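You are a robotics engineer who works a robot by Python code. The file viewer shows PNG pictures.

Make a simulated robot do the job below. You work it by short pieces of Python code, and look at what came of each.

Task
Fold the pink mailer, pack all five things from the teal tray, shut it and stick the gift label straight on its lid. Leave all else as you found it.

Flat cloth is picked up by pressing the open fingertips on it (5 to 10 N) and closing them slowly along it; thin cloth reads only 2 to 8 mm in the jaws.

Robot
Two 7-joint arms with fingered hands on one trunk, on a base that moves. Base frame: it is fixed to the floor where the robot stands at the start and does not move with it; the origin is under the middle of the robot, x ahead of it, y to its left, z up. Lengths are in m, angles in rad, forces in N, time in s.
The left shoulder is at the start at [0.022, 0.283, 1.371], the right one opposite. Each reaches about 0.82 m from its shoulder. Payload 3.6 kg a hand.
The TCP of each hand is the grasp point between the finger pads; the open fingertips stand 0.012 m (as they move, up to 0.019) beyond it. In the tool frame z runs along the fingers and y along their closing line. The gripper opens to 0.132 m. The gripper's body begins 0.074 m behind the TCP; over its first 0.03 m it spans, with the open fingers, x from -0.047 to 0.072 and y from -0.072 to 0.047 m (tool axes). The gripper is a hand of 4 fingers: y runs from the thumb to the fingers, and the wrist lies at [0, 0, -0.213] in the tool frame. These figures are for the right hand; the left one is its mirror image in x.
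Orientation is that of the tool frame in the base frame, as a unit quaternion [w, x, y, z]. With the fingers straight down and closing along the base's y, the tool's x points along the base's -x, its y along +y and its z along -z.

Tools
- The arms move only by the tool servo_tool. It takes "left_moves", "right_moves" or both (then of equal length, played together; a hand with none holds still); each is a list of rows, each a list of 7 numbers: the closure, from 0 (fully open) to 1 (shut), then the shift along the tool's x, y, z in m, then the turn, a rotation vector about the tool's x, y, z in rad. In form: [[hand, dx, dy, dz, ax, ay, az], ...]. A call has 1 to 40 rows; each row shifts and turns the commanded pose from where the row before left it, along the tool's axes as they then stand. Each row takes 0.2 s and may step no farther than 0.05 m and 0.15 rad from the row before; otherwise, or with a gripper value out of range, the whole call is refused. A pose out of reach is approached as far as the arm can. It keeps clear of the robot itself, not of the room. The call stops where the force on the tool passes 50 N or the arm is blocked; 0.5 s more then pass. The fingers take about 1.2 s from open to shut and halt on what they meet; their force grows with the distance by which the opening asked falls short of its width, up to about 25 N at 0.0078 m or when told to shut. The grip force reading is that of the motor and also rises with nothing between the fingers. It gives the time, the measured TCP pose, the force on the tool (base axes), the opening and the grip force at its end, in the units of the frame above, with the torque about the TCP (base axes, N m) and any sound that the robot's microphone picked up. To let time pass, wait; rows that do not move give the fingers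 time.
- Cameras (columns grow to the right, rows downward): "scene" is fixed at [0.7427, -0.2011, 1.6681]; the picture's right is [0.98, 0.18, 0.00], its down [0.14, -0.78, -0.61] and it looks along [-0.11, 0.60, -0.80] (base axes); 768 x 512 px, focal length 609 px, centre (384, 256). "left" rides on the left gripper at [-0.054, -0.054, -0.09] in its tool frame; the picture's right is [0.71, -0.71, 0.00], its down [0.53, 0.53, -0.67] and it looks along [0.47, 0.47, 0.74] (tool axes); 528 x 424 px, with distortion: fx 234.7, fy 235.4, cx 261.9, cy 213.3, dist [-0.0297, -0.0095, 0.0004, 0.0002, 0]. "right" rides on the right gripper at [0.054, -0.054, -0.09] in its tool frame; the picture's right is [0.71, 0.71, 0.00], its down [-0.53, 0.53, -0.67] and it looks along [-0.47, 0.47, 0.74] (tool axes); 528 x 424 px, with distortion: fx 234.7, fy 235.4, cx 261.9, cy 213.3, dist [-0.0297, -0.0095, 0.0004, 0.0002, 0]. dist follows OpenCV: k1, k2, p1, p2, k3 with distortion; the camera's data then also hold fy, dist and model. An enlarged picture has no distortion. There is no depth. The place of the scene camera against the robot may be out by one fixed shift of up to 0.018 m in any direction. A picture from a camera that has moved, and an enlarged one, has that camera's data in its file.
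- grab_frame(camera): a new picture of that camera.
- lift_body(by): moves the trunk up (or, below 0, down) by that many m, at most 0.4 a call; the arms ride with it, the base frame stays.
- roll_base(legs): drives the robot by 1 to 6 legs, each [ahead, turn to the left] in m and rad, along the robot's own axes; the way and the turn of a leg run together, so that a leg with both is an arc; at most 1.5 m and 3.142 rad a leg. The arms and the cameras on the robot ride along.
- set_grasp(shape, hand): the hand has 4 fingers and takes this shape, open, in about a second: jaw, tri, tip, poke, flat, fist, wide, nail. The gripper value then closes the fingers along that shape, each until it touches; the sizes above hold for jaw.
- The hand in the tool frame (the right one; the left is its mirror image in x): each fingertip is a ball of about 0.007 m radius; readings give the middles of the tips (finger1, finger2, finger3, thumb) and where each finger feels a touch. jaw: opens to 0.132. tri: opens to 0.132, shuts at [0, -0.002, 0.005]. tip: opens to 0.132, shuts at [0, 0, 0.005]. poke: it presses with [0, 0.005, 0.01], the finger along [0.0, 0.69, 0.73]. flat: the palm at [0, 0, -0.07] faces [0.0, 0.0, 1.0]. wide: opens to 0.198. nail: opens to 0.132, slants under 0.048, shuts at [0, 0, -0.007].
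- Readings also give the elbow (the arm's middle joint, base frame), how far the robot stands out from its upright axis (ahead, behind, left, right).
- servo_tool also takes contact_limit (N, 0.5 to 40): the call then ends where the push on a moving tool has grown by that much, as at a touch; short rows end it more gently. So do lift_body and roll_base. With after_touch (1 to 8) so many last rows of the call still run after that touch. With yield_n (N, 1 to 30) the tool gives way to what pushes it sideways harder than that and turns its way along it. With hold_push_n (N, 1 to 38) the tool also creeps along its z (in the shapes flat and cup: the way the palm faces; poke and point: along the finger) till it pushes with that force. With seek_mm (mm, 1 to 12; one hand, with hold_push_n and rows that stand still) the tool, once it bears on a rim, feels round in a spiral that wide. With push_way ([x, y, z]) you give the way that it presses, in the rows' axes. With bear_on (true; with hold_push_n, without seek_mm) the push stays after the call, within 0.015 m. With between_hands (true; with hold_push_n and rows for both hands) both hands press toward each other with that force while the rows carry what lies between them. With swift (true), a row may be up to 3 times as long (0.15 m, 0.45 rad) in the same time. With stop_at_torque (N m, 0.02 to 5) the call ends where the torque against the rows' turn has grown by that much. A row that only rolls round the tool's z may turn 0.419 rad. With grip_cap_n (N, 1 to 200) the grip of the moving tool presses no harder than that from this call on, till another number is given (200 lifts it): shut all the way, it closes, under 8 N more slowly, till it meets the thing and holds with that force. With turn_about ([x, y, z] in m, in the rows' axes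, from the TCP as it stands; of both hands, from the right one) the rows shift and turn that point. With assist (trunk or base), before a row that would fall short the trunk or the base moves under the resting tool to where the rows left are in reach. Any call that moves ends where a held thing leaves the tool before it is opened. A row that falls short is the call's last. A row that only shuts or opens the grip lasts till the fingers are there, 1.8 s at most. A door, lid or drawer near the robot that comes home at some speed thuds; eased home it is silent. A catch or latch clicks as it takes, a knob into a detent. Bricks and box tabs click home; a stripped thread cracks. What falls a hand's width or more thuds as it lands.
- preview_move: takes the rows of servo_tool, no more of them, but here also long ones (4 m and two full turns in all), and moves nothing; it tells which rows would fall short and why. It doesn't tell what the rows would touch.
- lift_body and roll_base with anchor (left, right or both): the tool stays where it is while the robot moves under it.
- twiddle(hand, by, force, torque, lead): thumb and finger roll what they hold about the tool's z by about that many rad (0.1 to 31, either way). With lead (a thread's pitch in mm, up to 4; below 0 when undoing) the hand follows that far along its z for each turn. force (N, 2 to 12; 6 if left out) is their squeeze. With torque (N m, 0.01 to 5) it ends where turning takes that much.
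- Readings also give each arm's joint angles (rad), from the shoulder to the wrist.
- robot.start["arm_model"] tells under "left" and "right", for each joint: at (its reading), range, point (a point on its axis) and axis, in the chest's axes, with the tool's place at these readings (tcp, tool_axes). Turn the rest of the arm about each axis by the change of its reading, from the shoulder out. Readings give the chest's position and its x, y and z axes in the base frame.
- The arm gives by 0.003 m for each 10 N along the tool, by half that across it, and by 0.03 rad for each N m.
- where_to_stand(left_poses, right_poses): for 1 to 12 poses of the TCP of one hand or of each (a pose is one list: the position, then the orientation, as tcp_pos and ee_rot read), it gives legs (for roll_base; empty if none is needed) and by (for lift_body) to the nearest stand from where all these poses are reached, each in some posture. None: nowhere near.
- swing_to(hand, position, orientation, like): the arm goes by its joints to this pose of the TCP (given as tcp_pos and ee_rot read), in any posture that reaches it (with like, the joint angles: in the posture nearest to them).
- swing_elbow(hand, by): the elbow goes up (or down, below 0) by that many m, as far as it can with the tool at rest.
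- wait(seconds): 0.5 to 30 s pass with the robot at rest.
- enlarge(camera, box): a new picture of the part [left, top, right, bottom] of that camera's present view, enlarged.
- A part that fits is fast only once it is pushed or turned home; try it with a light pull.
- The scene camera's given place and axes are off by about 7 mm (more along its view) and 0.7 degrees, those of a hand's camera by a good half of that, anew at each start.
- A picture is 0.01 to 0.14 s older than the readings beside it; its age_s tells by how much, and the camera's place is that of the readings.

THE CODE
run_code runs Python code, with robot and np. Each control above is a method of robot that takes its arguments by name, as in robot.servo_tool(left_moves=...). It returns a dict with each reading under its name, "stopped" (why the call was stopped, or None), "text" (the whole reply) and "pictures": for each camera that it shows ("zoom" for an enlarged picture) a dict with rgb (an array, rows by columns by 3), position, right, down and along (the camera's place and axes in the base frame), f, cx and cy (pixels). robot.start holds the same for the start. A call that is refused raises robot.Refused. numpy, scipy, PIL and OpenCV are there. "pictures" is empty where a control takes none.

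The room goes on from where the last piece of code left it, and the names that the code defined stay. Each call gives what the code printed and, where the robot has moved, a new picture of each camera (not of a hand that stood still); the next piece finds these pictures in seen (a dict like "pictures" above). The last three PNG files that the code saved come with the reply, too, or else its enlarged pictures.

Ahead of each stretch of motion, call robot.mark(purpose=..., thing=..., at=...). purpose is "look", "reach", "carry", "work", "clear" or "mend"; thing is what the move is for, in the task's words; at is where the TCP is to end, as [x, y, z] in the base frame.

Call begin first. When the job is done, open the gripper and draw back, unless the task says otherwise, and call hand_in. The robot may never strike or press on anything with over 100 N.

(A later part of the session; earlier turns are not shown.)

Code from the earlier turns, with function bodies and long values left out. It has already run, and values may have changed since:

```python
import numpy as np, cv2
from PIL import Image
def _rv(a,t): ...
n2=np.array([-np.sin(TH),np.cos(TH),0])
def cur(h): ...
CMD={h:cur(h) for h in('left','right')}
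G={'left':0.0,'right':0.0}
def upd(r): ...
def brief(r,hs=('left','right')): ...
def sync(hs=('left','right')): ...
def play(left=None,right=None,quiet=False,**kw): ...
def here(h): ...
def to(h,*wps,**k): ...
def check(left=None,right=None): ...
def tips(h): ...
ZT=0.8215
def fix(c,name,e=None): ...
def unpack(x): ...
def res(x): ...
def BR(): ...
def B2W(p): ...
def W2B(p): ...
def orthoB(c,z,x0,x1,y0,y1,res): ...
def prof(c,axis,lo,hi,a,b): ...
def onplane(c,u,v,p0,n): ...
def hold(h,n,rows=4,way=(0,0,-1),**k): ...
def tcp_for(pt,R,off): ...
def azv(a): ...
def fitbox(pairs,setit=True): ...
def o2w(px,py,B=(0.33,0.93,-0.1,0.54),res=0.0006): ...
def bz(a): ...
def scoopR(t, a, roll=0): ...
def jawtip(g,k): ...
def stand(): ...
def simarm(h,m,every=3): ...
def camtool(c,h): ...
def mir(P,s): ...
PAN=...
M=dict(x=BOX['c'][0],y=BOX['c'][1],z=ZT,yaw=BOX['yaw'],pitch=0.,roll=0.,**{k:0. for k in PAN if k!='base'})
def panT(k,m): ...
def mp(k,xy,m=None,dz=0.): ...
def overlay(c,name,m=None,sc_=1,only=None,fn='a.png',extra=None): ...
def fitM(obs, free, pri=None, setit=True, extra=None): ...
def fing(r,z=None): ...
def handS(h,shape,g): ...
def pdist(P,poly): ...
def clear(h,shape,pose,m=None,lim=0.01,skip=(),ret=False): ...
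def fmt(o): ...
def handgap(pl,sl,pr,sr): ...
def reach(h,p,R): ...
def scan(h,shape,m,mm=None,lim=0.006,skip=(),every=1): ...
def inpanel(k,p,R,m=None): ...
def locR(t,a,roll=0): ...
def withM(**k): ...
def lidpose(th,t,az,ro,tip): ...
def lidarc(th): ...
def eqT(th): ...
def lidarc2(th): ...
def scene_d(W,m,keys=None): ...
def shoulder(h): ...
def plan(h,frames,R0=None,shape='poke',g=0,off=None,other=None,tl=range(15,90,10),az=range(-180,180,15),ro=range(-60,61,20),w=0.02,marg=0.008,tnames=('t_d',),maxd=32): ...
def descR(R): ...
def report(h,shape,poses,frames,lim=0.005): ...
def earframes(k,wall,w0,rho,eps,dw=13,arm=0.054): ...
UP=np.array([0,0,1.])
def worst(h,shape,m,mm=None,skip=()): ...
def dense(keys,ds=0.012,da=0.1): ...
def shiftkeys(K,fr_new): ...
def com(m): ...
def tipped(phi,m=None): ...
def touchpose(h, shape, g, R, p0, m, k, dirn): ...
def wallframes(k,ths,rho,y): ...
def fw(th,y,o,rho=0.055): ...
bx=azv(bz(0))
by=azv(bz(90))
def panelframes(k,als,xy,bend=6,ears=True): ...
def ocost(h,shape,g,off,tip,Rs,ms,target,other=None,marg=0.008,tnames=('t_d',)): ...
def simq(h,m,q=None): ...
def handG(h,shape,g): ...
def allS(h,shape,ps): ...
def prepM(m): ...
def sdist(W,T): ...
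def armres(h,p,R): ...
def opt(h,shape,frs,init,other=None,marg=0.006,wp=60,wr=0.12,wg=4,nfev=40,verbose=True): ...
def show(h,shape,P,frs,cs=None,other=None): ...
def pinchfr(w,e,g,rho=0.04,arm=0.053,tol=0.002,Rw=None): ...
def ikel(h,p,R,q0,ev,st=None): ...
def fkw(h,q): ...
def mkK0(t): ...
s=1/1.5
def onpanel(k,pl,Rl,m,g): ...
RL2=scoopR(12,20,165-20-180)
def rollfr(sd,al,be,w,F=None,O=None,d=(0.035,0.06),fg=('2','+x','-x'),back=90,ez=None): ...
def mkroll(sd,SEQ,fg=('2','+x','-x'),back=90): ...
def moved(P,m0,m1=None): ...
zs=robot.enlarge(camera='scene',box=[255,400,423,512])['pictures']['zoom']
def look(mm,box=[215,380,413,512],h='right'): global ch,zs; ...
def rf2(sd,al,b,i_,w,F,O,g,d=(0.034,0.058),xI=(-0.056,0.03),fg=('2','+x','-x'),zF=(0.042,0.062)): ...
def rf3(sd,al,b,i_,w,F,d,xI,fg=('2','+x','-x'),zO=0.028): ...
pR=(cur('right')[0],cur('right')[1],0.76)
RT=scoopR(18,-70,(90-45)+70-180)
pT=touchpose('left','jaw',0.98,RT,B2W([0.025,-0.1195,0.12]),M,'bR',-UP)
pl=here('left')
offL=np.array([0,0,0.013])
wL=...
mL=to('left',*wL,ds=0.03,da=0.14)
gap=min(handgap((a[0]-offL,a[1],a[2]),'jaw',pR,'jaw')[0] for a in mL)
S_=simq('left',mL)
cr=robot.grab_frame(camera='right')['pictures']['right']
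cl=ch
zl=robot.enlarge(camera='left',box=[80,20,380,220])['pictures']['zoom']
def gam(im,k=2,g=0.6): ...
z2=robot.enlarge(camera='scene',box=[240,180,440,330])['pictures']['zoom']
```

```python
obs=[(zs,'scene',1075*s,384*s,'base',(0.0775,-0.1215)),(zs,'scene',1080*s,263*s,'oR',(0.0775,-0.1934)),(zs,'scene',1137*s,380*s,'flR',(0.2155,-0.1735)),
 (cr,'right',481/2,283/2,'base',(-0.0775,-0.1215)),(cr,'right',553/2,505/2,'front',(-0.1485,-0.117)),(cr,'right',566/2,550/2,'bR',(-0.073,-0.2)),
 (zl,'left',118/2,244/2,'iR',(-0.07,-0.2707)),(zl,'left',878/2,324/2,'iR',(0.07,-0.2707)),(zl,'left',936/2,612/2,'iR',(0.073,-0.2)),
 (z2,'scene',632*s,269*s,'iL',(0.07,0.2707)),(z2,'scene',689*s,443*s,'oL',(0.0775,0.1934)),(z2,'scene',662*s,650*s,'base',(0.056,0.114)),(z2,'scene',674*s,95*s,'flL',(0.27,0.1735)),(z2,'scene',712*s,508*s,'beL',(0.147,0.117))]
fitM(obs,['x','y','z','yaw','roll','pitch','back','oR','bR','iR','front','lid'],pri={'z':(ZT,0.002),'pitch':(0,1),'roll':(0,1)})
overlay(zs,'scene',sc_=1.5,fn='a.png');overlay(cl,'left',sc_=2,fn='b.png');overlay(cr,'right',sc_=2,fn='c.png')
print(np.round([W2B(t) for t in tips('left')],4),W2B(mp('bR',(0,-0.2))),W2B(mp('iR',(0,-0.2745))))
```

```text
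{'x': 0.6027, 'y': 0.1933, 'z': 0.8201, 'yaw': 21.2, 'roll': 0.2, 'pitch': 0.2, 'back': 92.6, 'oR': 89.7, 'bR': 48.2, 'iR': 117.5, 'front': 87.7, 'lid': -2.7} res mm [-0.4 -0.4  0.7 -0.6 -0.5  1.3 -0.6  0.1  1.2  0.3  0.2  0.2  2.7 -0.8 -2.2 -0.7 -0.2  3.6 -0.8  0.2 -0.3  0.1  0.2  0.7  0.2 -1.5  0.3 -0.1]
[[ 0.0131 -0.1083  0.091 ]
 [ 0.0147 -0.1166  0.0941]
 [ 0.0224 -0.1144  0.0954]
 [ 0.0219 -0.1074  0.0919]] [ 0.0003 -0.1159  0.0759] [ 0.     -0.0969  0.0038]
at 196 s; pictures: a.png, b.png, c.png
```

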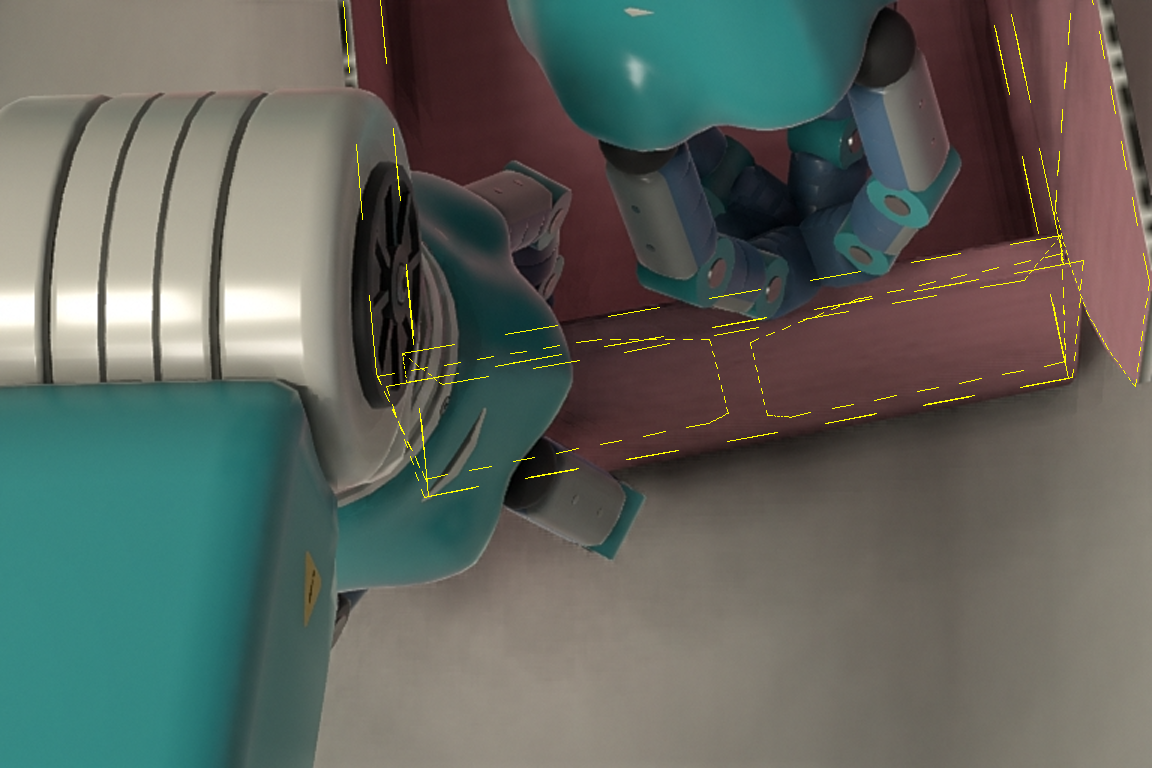

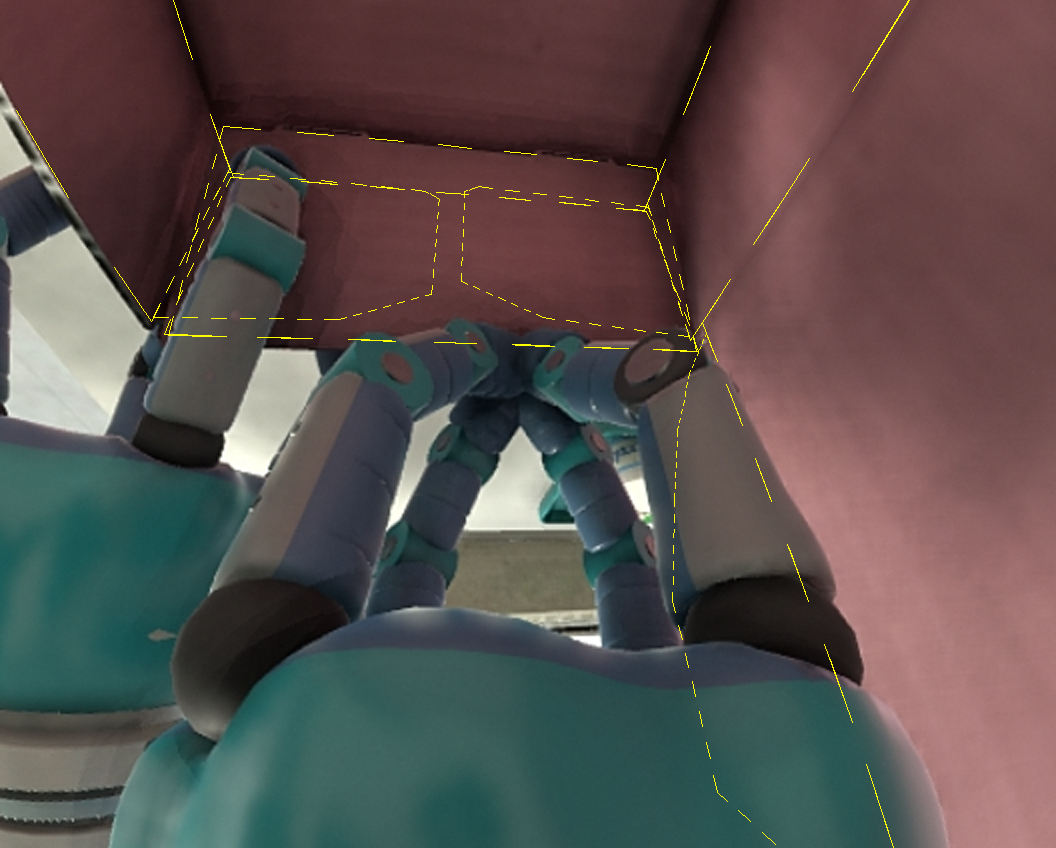

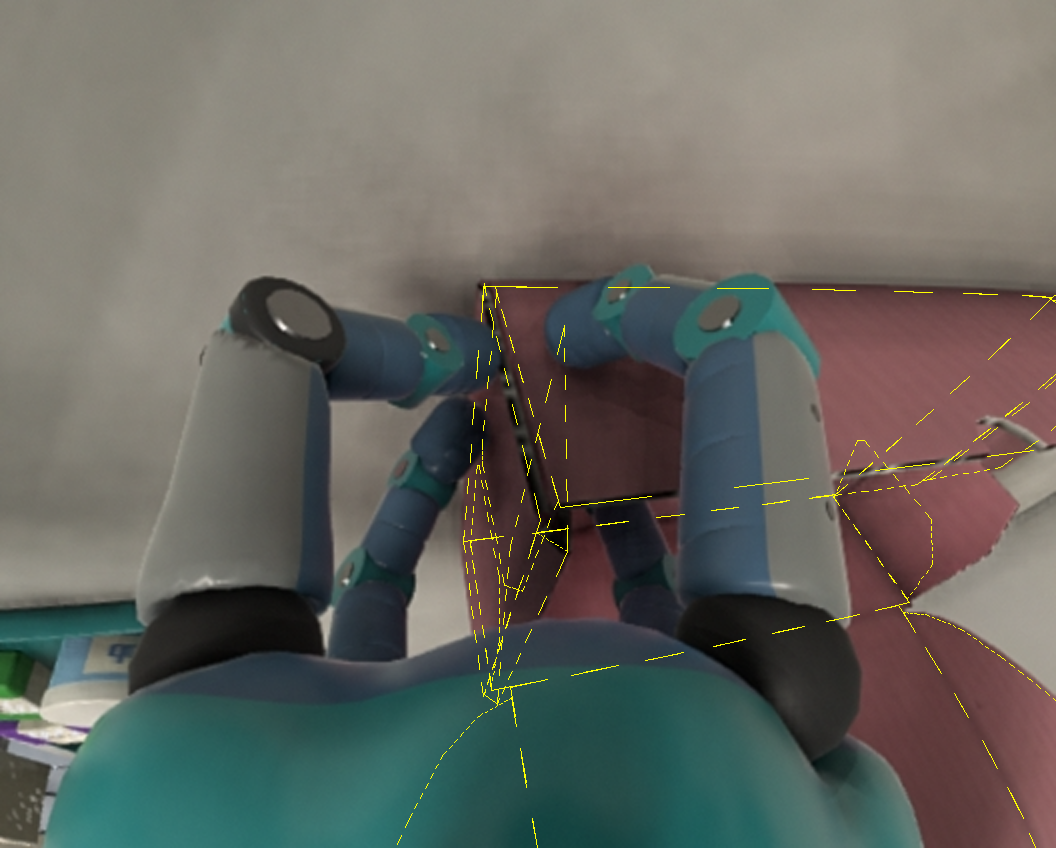

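```python
M.update(z=ZT,roll=0,pitch=0)
pl=here('left');p1=pl[0]-0.0075*by+0.003*bx;p2=p1-[0,0,0.005]
robot.mark(purpose='work',thing='pink mailer: press the right wall top down so the tabs drop in',at=[float(x) for x in p2-[0,0,0.005]])
r=play(left=to('left',(p1-[0,0,0.001],pl[1],0.98),(p2,pl[1],0.98),ds=0.004),quiet=True)
r=hold('left',24,8);brief(r,('right',))
print(np.round([W2B(t) for t in tips('left')],4),np.round([W2B(t) for t in tips('right')],4))
zl=robot.enlarge(camera='left',box=[80,20,380,220])['pictures']['zoom'];Image.fromarray(gam(zl['rgb'],2)).save('a.png')
Image.fromarray(gam(robot.enlarge(camera='right',box=[210,200,340,305])['pictures']['zoom']['rgb'],1.5,0.8)).save('c.png')
```

```text
t 199.7 stopped: None
left p [0.6609, 0.0847, 0.9086] F [-7.9, -1.6, 23.2] T [-0.05, 0.01, -0.05] gap 0.0024 ff 0.0 q [0.887, -0.021, -0.649, 1.325, 0.607, -1.611, -1.168] elbow [0.3884 0.2961 1.0302] v=0.172
  > left_touch: [[0.0013, -0.0001, 0.0083], -, -, -]
  > right_touch: [[0.0154, 0.0045, 0.0052], [-0.0029, 0.0155, 0.0039], [-0.0159, 0.0036, 0.0066], [0.0027, -0.0096, -0.0007]]
  > left joints allow a turn about the tool's z of: [2.094, -0.873]
t 199.7 stopped: None
right p [0.5823, 0.0575, 0.8549] F [3.5, -2.0, 0.5] T [0.0, -0.01, 0.03] gap 0.04 ff 20.1 q [1.063, 0.62, -1.349, 1.85, 1.061, -1.208, 0.485] elbow [ 0.5911 -0.2782  1.109 ] v=-0.436
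  > left_touch: [[0.0013, -0.0001, 0.0083], -, -, -]
  > right_touch: [[0.0154, 0.0045, 0.0052], [-0.0029, 0.0155, 0.0039], [-0.0159, 0.0036, 0.0066], [0.0027, -0.0096, -0.0007]]
  > left joints allow a turn about the tool's z of: [2.094, -0.873]
[[ 0.0151 -0.1215  0.0864]
 [ 0.0095 -0.1316  0.0834]
 [ 0.0232 -0.1298  0.0841]
 [ 0.0225 -0.117   0.0796]] [[-0.083  -0.1071  0.0338]
 [-0.057  -0.104   0.0369]
 [-0.0526 -0.1304  0.0318]
 [-0.0762 -0.1297  0.0316]]
at 200 s; pictures: scene, left, a.png, c.png
```

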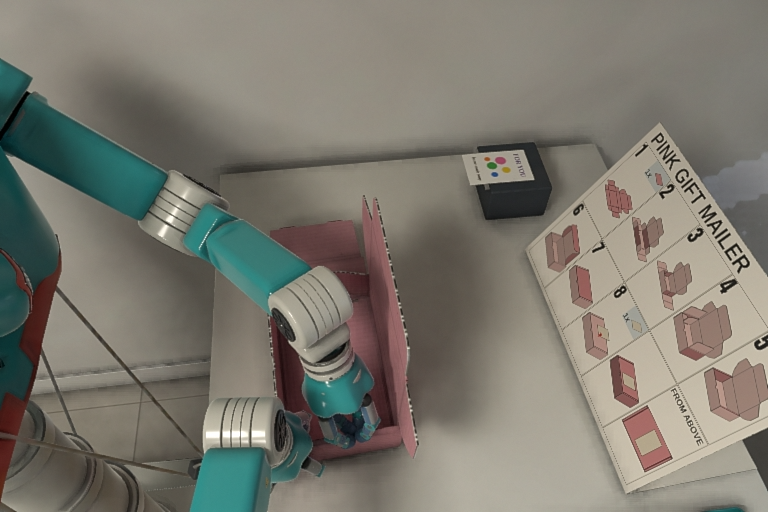

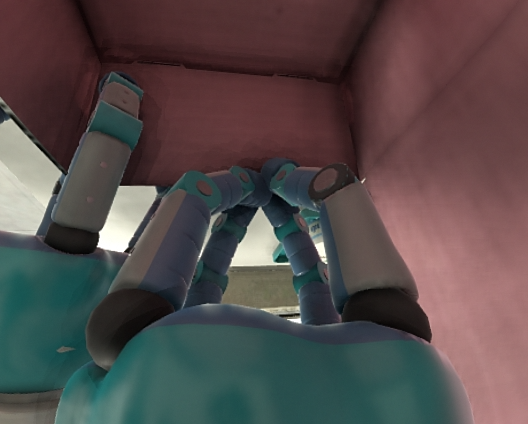

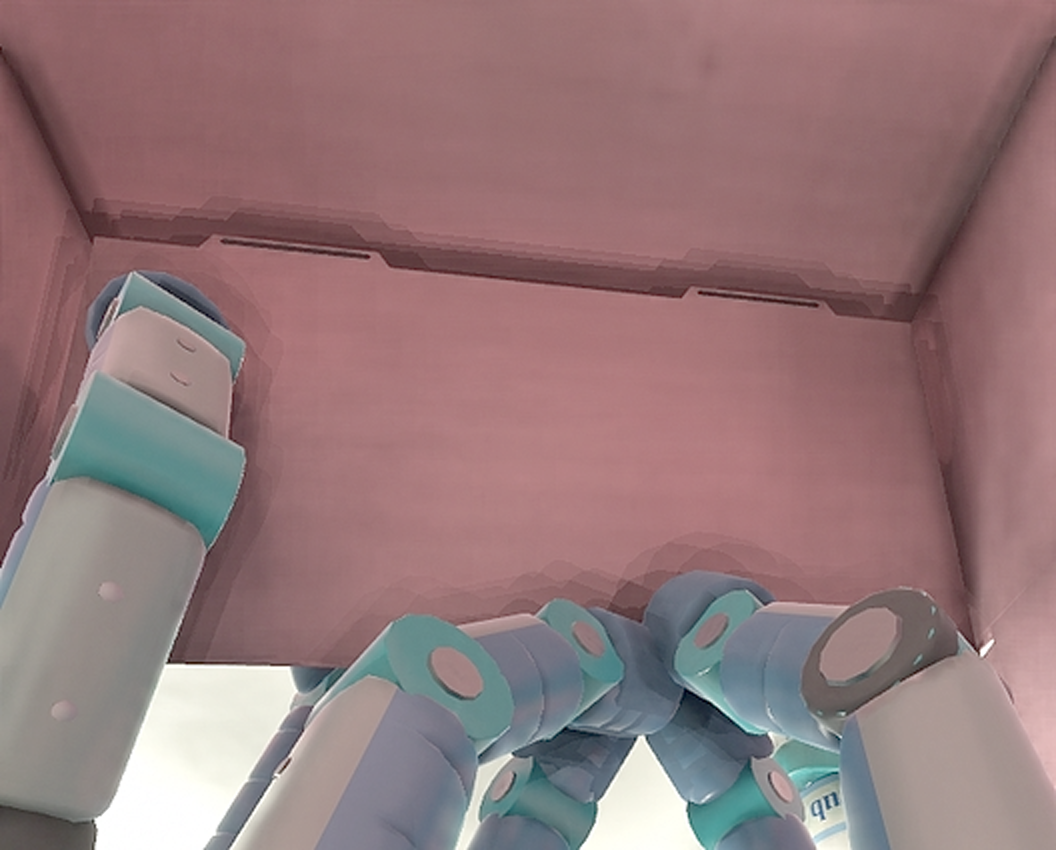

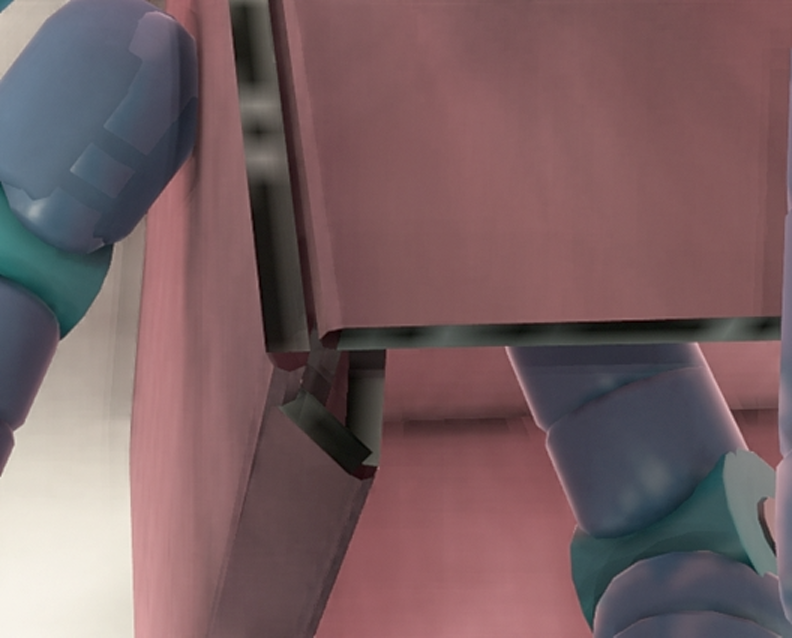

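```python
cs=robot.grab_frame(camera='scene')['pictures']['scene'];cr=robot.grab_frame(camera='right')['pictures']['right']
z2=robot.enlarge(camera='scene',box=[240,180,440,330])['pictures']['zoom'];Image.fromarray(gam(z2['rgb'],1.5,0.8)).save('b.png')
zs=robot.enlarge(camera='scene',box=[260,380,458,512])['pictures']['zoom'];Image.fromarray(gam(zs['rgb'],1.5,0.8)).save('a.png')
Image.fromarray(gam(cr['rgb'],2,0.8)).save('c.png')
```

```text
at 200 s; pictures: b.png, a.png, c.png
```

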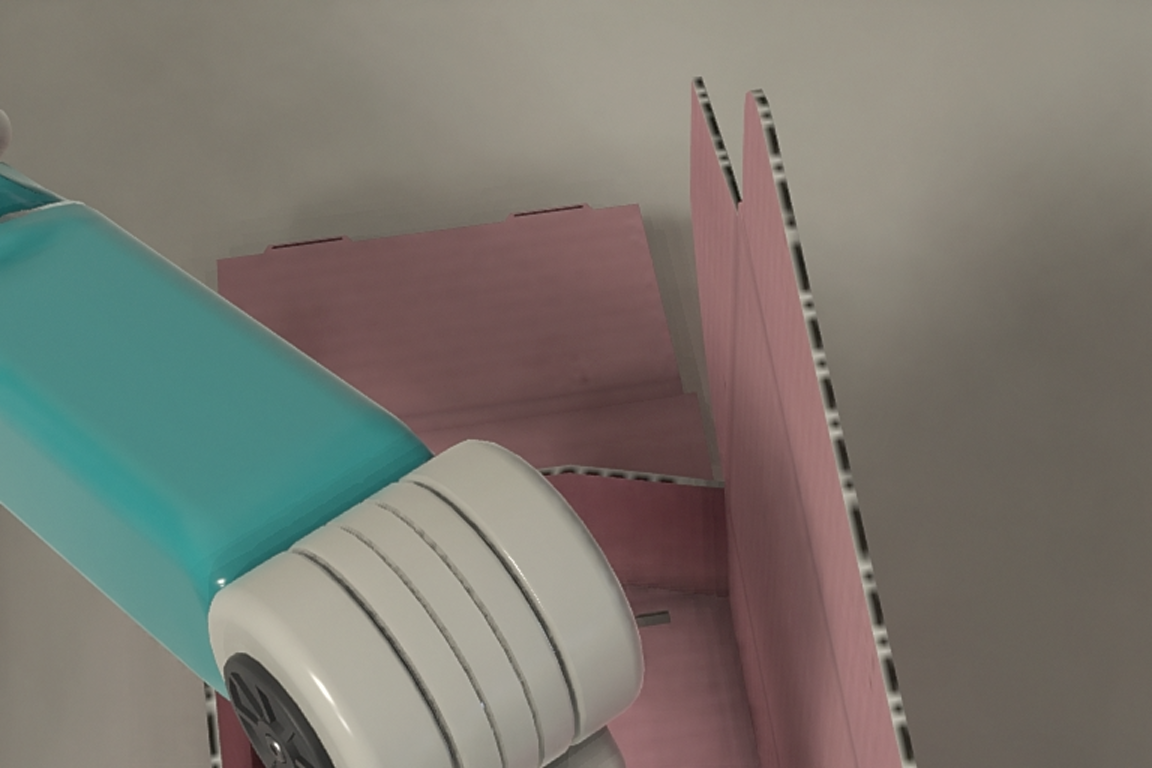

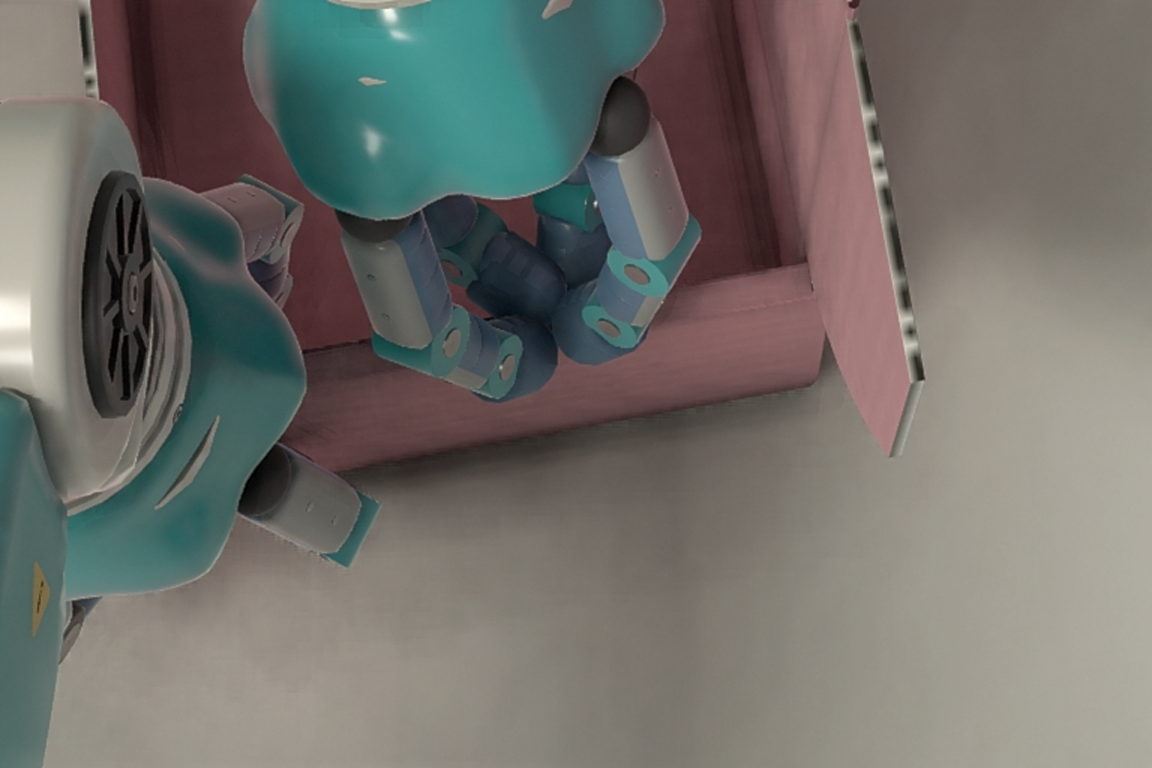

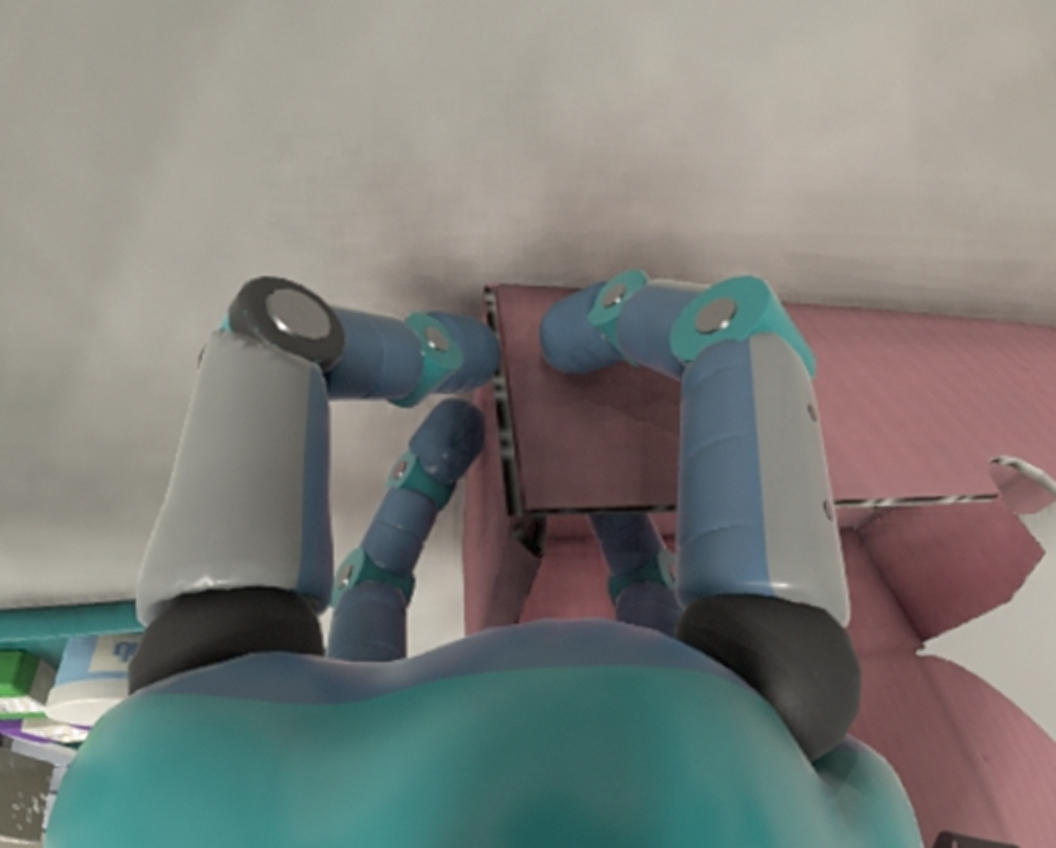

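```python
for k in PAN:
    if k!='base': PAN[k]=(PAN[k][0],(PAN[k][1][0],PAN[k][1][1],-0.0012),PAN[k][2],PAN[k][3])
obs=[(zs,'scene',815*s,383*s,'base',(0.0775,-0.121)),(zs,'scene',890*s,455*s,'flR',(0.2155,-0.1735)),(zs,'scene',913*s,381*s,'flR',(0.27,-0.1735)),
 (cr,'right',490/2,287/2,'base',(-0.0775,-0.1205)),(cr,'right',528/2,514/2,'front',(-0.1485,-0.117)),(cr,'right',538/2,552/2,'bR',(-0.073,-0.2)),
 (zl,'left',93/2,238/2,'iR',(-0.07,-0.2707)),(zl,'left',913/2,321/2,'iR',(0.07,-0.2707)),(zl,'left',976/2,650/2,'iR',(0.073,-0.2)),
 (z2,'scene',639*s,205*s,'iL',(0.07,0.2707)),(z2,'scene',218*s,260*s,'iL',(-0.07,0.2707)),(z2,'scene',696*s,393*s,'oL',(0.0775,0.1934)),(z2,'scene',668*s,616*s,'base',(0.056,0.114)),(z2,'scene',694*s,80*s,'flL',(0.27,0.1735)),(z2,'scene',724*s,488*s,'beL',(0.147,0.117)),
 (z2,'scene',570*s,473*s,'beL',(0.1438,0.164))]
M['beL']=72
fitM(obs,['x','y','z','yaw','roll','pitch','back','oR','bR','iR','front','lid','oL','beL'],pri={'pitch':(0,1),'oL':(0,1)},extra=lambda m:[(mp('base',(0,-0.1202),m)[2]-ZT)*1000])
overlay(zs,'scene',sc_=1.5,fn='a.png');overlay(zl,'left',sc_=2,fn='b.png');overlay(cr,'right',sc_=2,fn='c.png')
Rb,tb=panT('base',M);print(np.round((tips('left')-tb)@Rb,4),np.round((tips('right')-tb)@Rb,4),(mp('bR',(0,-0.2),dz=-0.0012)-tb)@Rb,(mp('iR',(0,-0.2745),dz=-0.0012)-tb)@Rb)
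```

```text
{'x': 0.6048, 'y': 0.1928, 'z': 0.832, 'yaw': 21.0, 'roll': 5.2, 'pitch': 0.2, 'back': 92.1, 'oR': 89.9, 'bR': 45.6, 'iR': 121.7, 'front': 86.8, 'lid': -2.7, 'oL': 0.2, 'beL': 69.5} res mm [ 0.6 -0.3 -0.   0.7 -0.   0.3  0.1  1.6  1.4  0.3  1.4  0.8  2.8 -1.1 -2.1 -0.7 -1.8  2.5 -1.1 -0.  -0.2  0.2 -0.2  0.2  0.3  0.4  0.  -1.2  0.4
  0.8 -0.3 -0.1]
[[ 0.0134 -0.1128  0.0866]
 [ 0.0079 -0.1231  0.0846]
 [ 0.0216 -0.1212  0.0851]
 [ 0.0209 -0.1089  0.0795]] [[-0.0844 -0.1037  0.0325]
 [-0.0585 -0.1002  0.0355]
 [-0.054  -0.1269  0.0328]
 [-0.0776 -0.1264  0.0325]] [-0.     -0.1157  0.0766] [ 0.     -0.0991  0.004 ]
at 200 s; pictures: a.png, b.png, c.png
```

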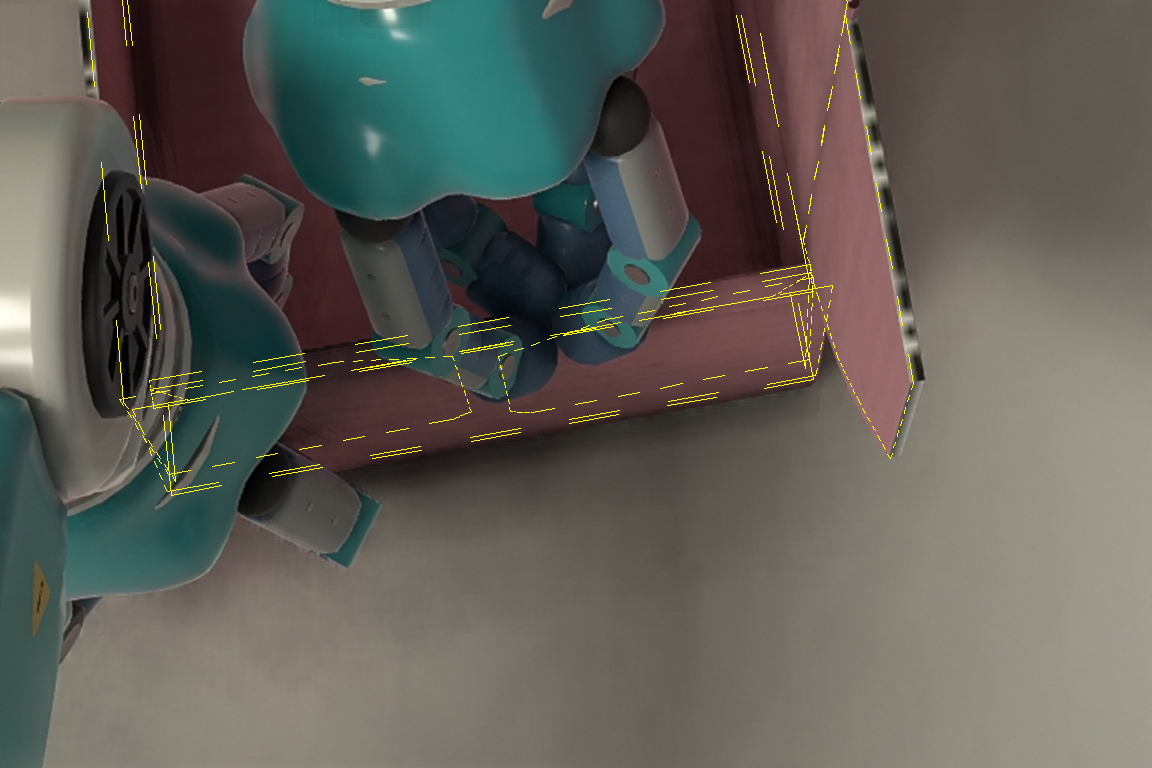

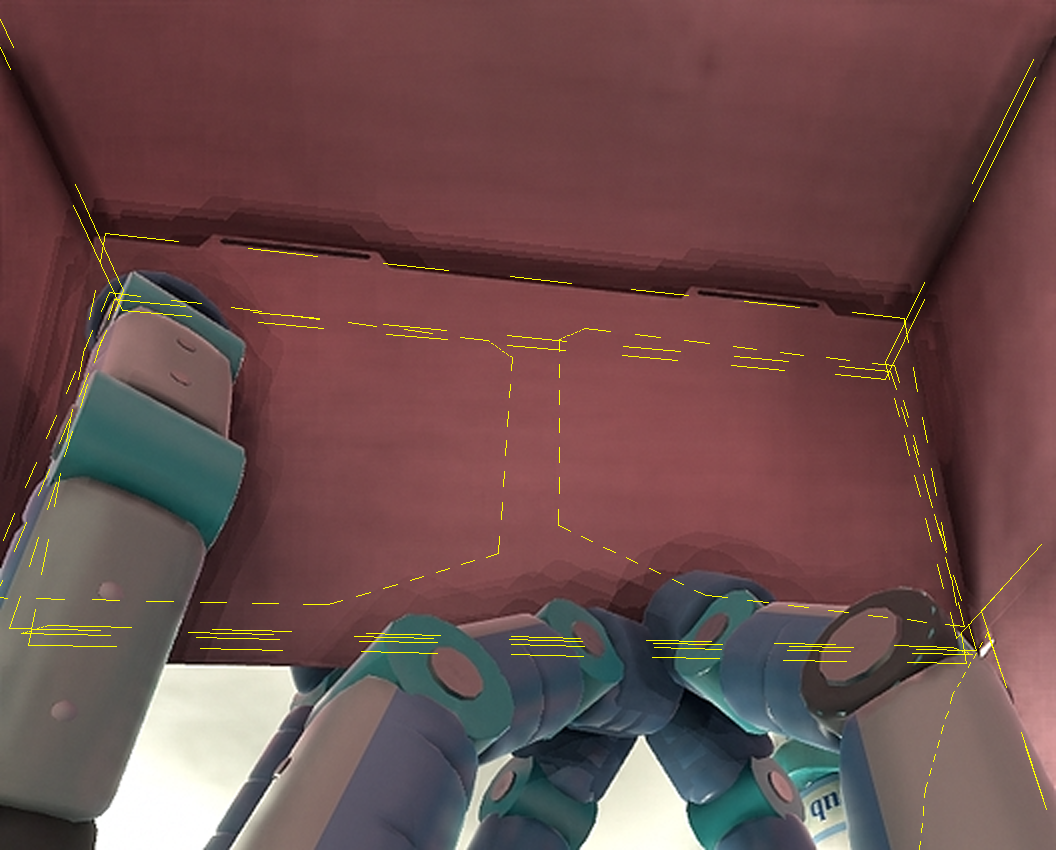

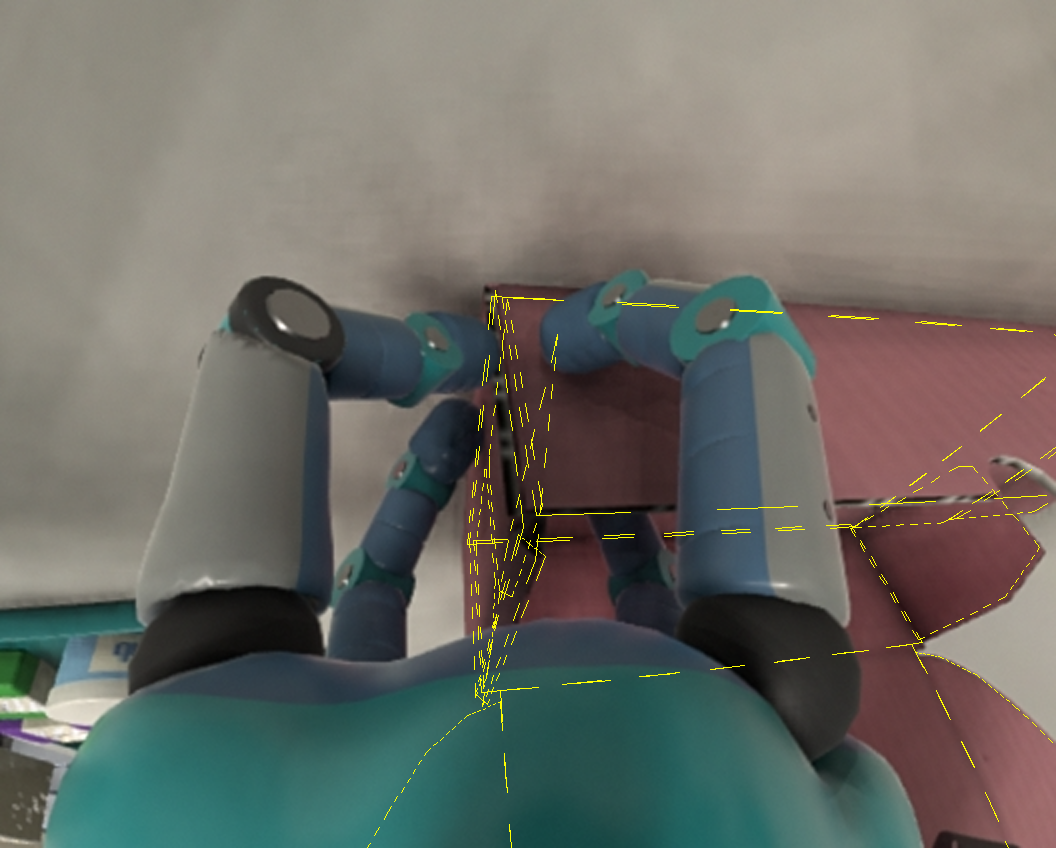

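```python
def holdmove(h,n,shifts,way=(0,0,-1),g=None,**k):
    R=CMD[h][1];g=G[h] if g is None else g
    r=upd(robot.servo_tool(**{h+'_moves':[[float(g)]+[float(x) for x in R.T@np.array(d,float)]+[0,0,0] for d in shifts]},hold_push_n=n,bear_on=True,push_way=[float(x) for x in R.T@np.array(way,float)],**k))
    CMD[h]=cur(h);G[h]=g;brief(r);return r
def prof():
    global zl,zr
    zl=robot.enlarge(camera='left',box=[80,20,380,220])['pictures']['zoom'];Image.fromarray(gam(zl['rgb'],2)).save('a.png')
    zr=robot.enlarge(camera='right',box=[210,200,340,305])['pictures']['zoom'];Image.fromarray(gam(zr['rgb'],1.5,0.8)).save('c.png')
r=holdmove('left',35,[0.002*by-0.0004*bx]*5+[[0,0,0]]*5)
print(np.round([W2B(t) for t in tips('left')],4),np.round([W2B(t) for t in tips('right')],4));prof()
```

```text
t 202.2 stopped: None
left p [0.6598, 0.0931, 0.9079] F [2.9, -0.9, 33.7] T [-0.1, -0.14, -0.16] gap 0.0037 ff 0.1 q [0.866, 0.003, -0.648, 1.365, 0.607, -1.606, -1.176] elbow [0.3853 0.3039 1.026 ] v=0.180
right p [0.5809, 0.0585, 0.8556] F [-1.0, -1.1, -0.3] T [-0.07, 0.03, -0.06] gap 0.0383 ff 20.1 q [1.063, 0.614, -1.351, 1.85, 1.061, -1.21, 0.487] elbow [ 0.591  -0.2759  1.1113] v=-0.434
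  > left_touch: [[-0.0007, -0.0005, 0.0073], -, [0.0078, -0.0034, 0.0128], -]
  > right_touch: [[0.0143, 0.0031, 0.0043], [-0.0026, 0.0092, -0.0023], [-0.0138, 0.0042, 0.0066], [0.003, -0.0078, -0.0016]]
  > left joints allow a turn about the tool's z of: [2.094, -0.873]
[[ 0.0132 -0.1116  0.0853]
 [ 0.0102 -0.1221  0.0828]
 [ 0.0226 -0.1198  0.085 ]
 [ 0.0233 -0.1076  0.0789]] [[-0.0837 -0.1064  0.0338]
 [-0.0625 -0.1059  0.0388]
 [-0.058  -0.1271  0.0336]
 [-0.0784 -0.1273  0.0332]]
at 203 s; pictures: scene, left, a.png, c.png
```

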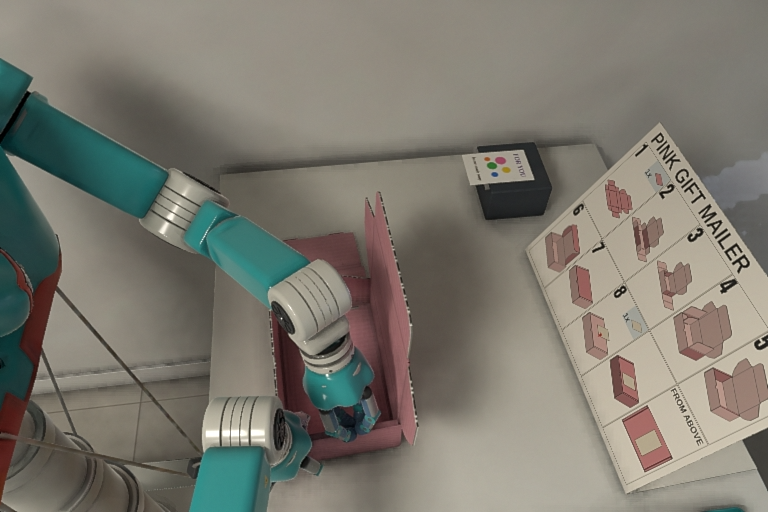

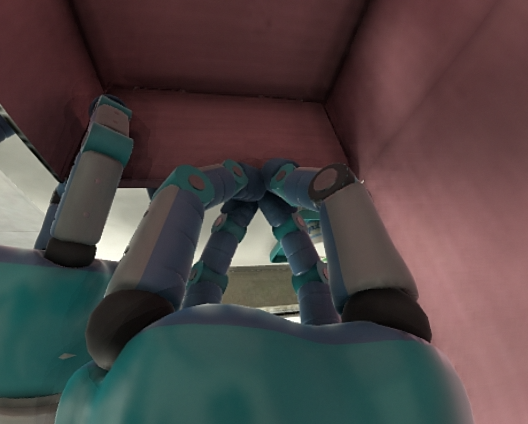

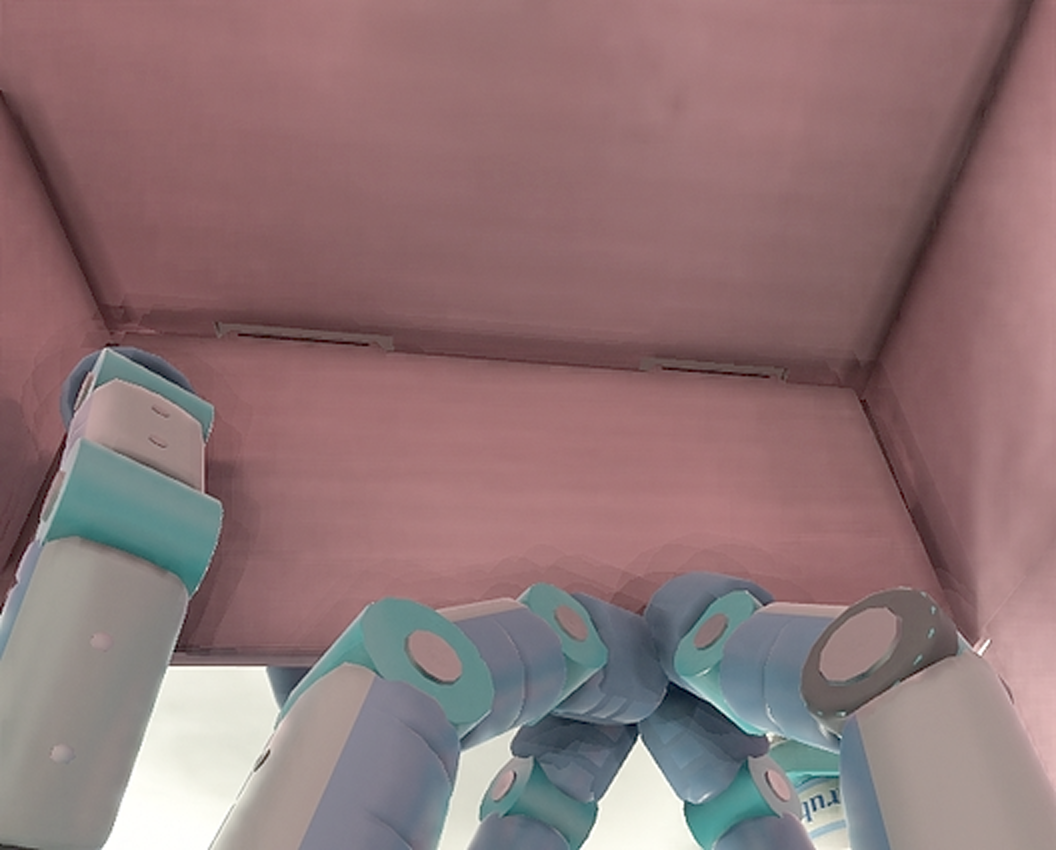

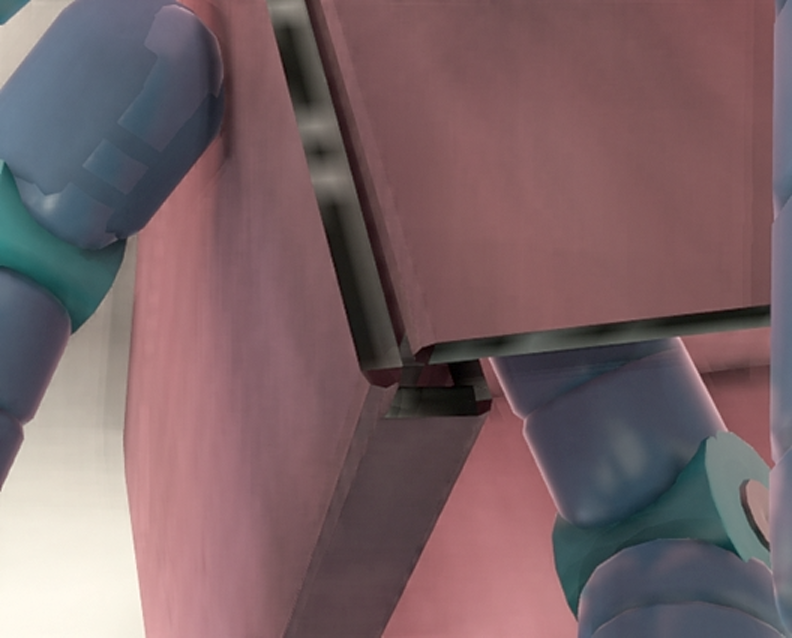

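```python
print([l for l in r['text'].split('\n') if 'sound' in l or 'click' in l or 'hear' in l])
pr=here('right')
r=play(right=to('right',(pr[0]-[0,0,0.007],pr[1],pr[2]),ds=0.0015)+[(pr[0]-[0,0,0.007],pr[1],pr[2])]*2)
print(np.round([W2B(t) for t in tips('left')],4),np.round([W2B(t) for t in tips('right')],4));prof()
```

```text
[]
t 204.4 stopped: None
left p [0.6607, 0.0947, 0.9069] F [7.5, -0.6, 32.7] T [-0.04, -0.18, -0.03] gap 0.003 ff 0.0 q [0.864, 0.003, -0.649, 1.36, 0.6, -1.6, -1.175] elbow [0.3832 0.3058 1.025 ] v=0.183
right p [0.5818, 0.0587, 0.8519] F [-3.2, -5.0, 7.0] T [-0.07, -0.05, 0.02] gap 0.0385 ff 20.1 q [1.058, 0.614, -1.353, 1.847, 1.054, -1.204, 0.485] elbow [ 0.5939 -0.2762  1.1057] v=-0.435
  > left_touch: [[-0.0039, 0.0001, 0.0101], [-0.0023, 0.0088, 0.0125], [0.0053, -0.0045, 0.0119], -]
  > right_touch: [[0.0151, 0.0038, 0.0045], [-0.0027, 0.0116, -0.0017], [-0.0127, 0.0039, 0.0058], -]
  > right joints allow a turn about the tool's z of: [3.316, -5.411]
[[ 0.0122 -0.1086  0.0806]
 [ 0.0117 -0.121   0.0817]
 [ 0.0231 -0.1165  0.0834]
 [ 0.0247 -0.1063  0.078 ]] [[-0.0831 -0.1074  0.0322]
 [-0.0616 -0.1061  0.0351]
 [-0.0581 -0.1266  0.0309]
 [-0.0773 -0.1271  0.0291]]
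at 204 s; pictures: scene, a.png, c.png
```

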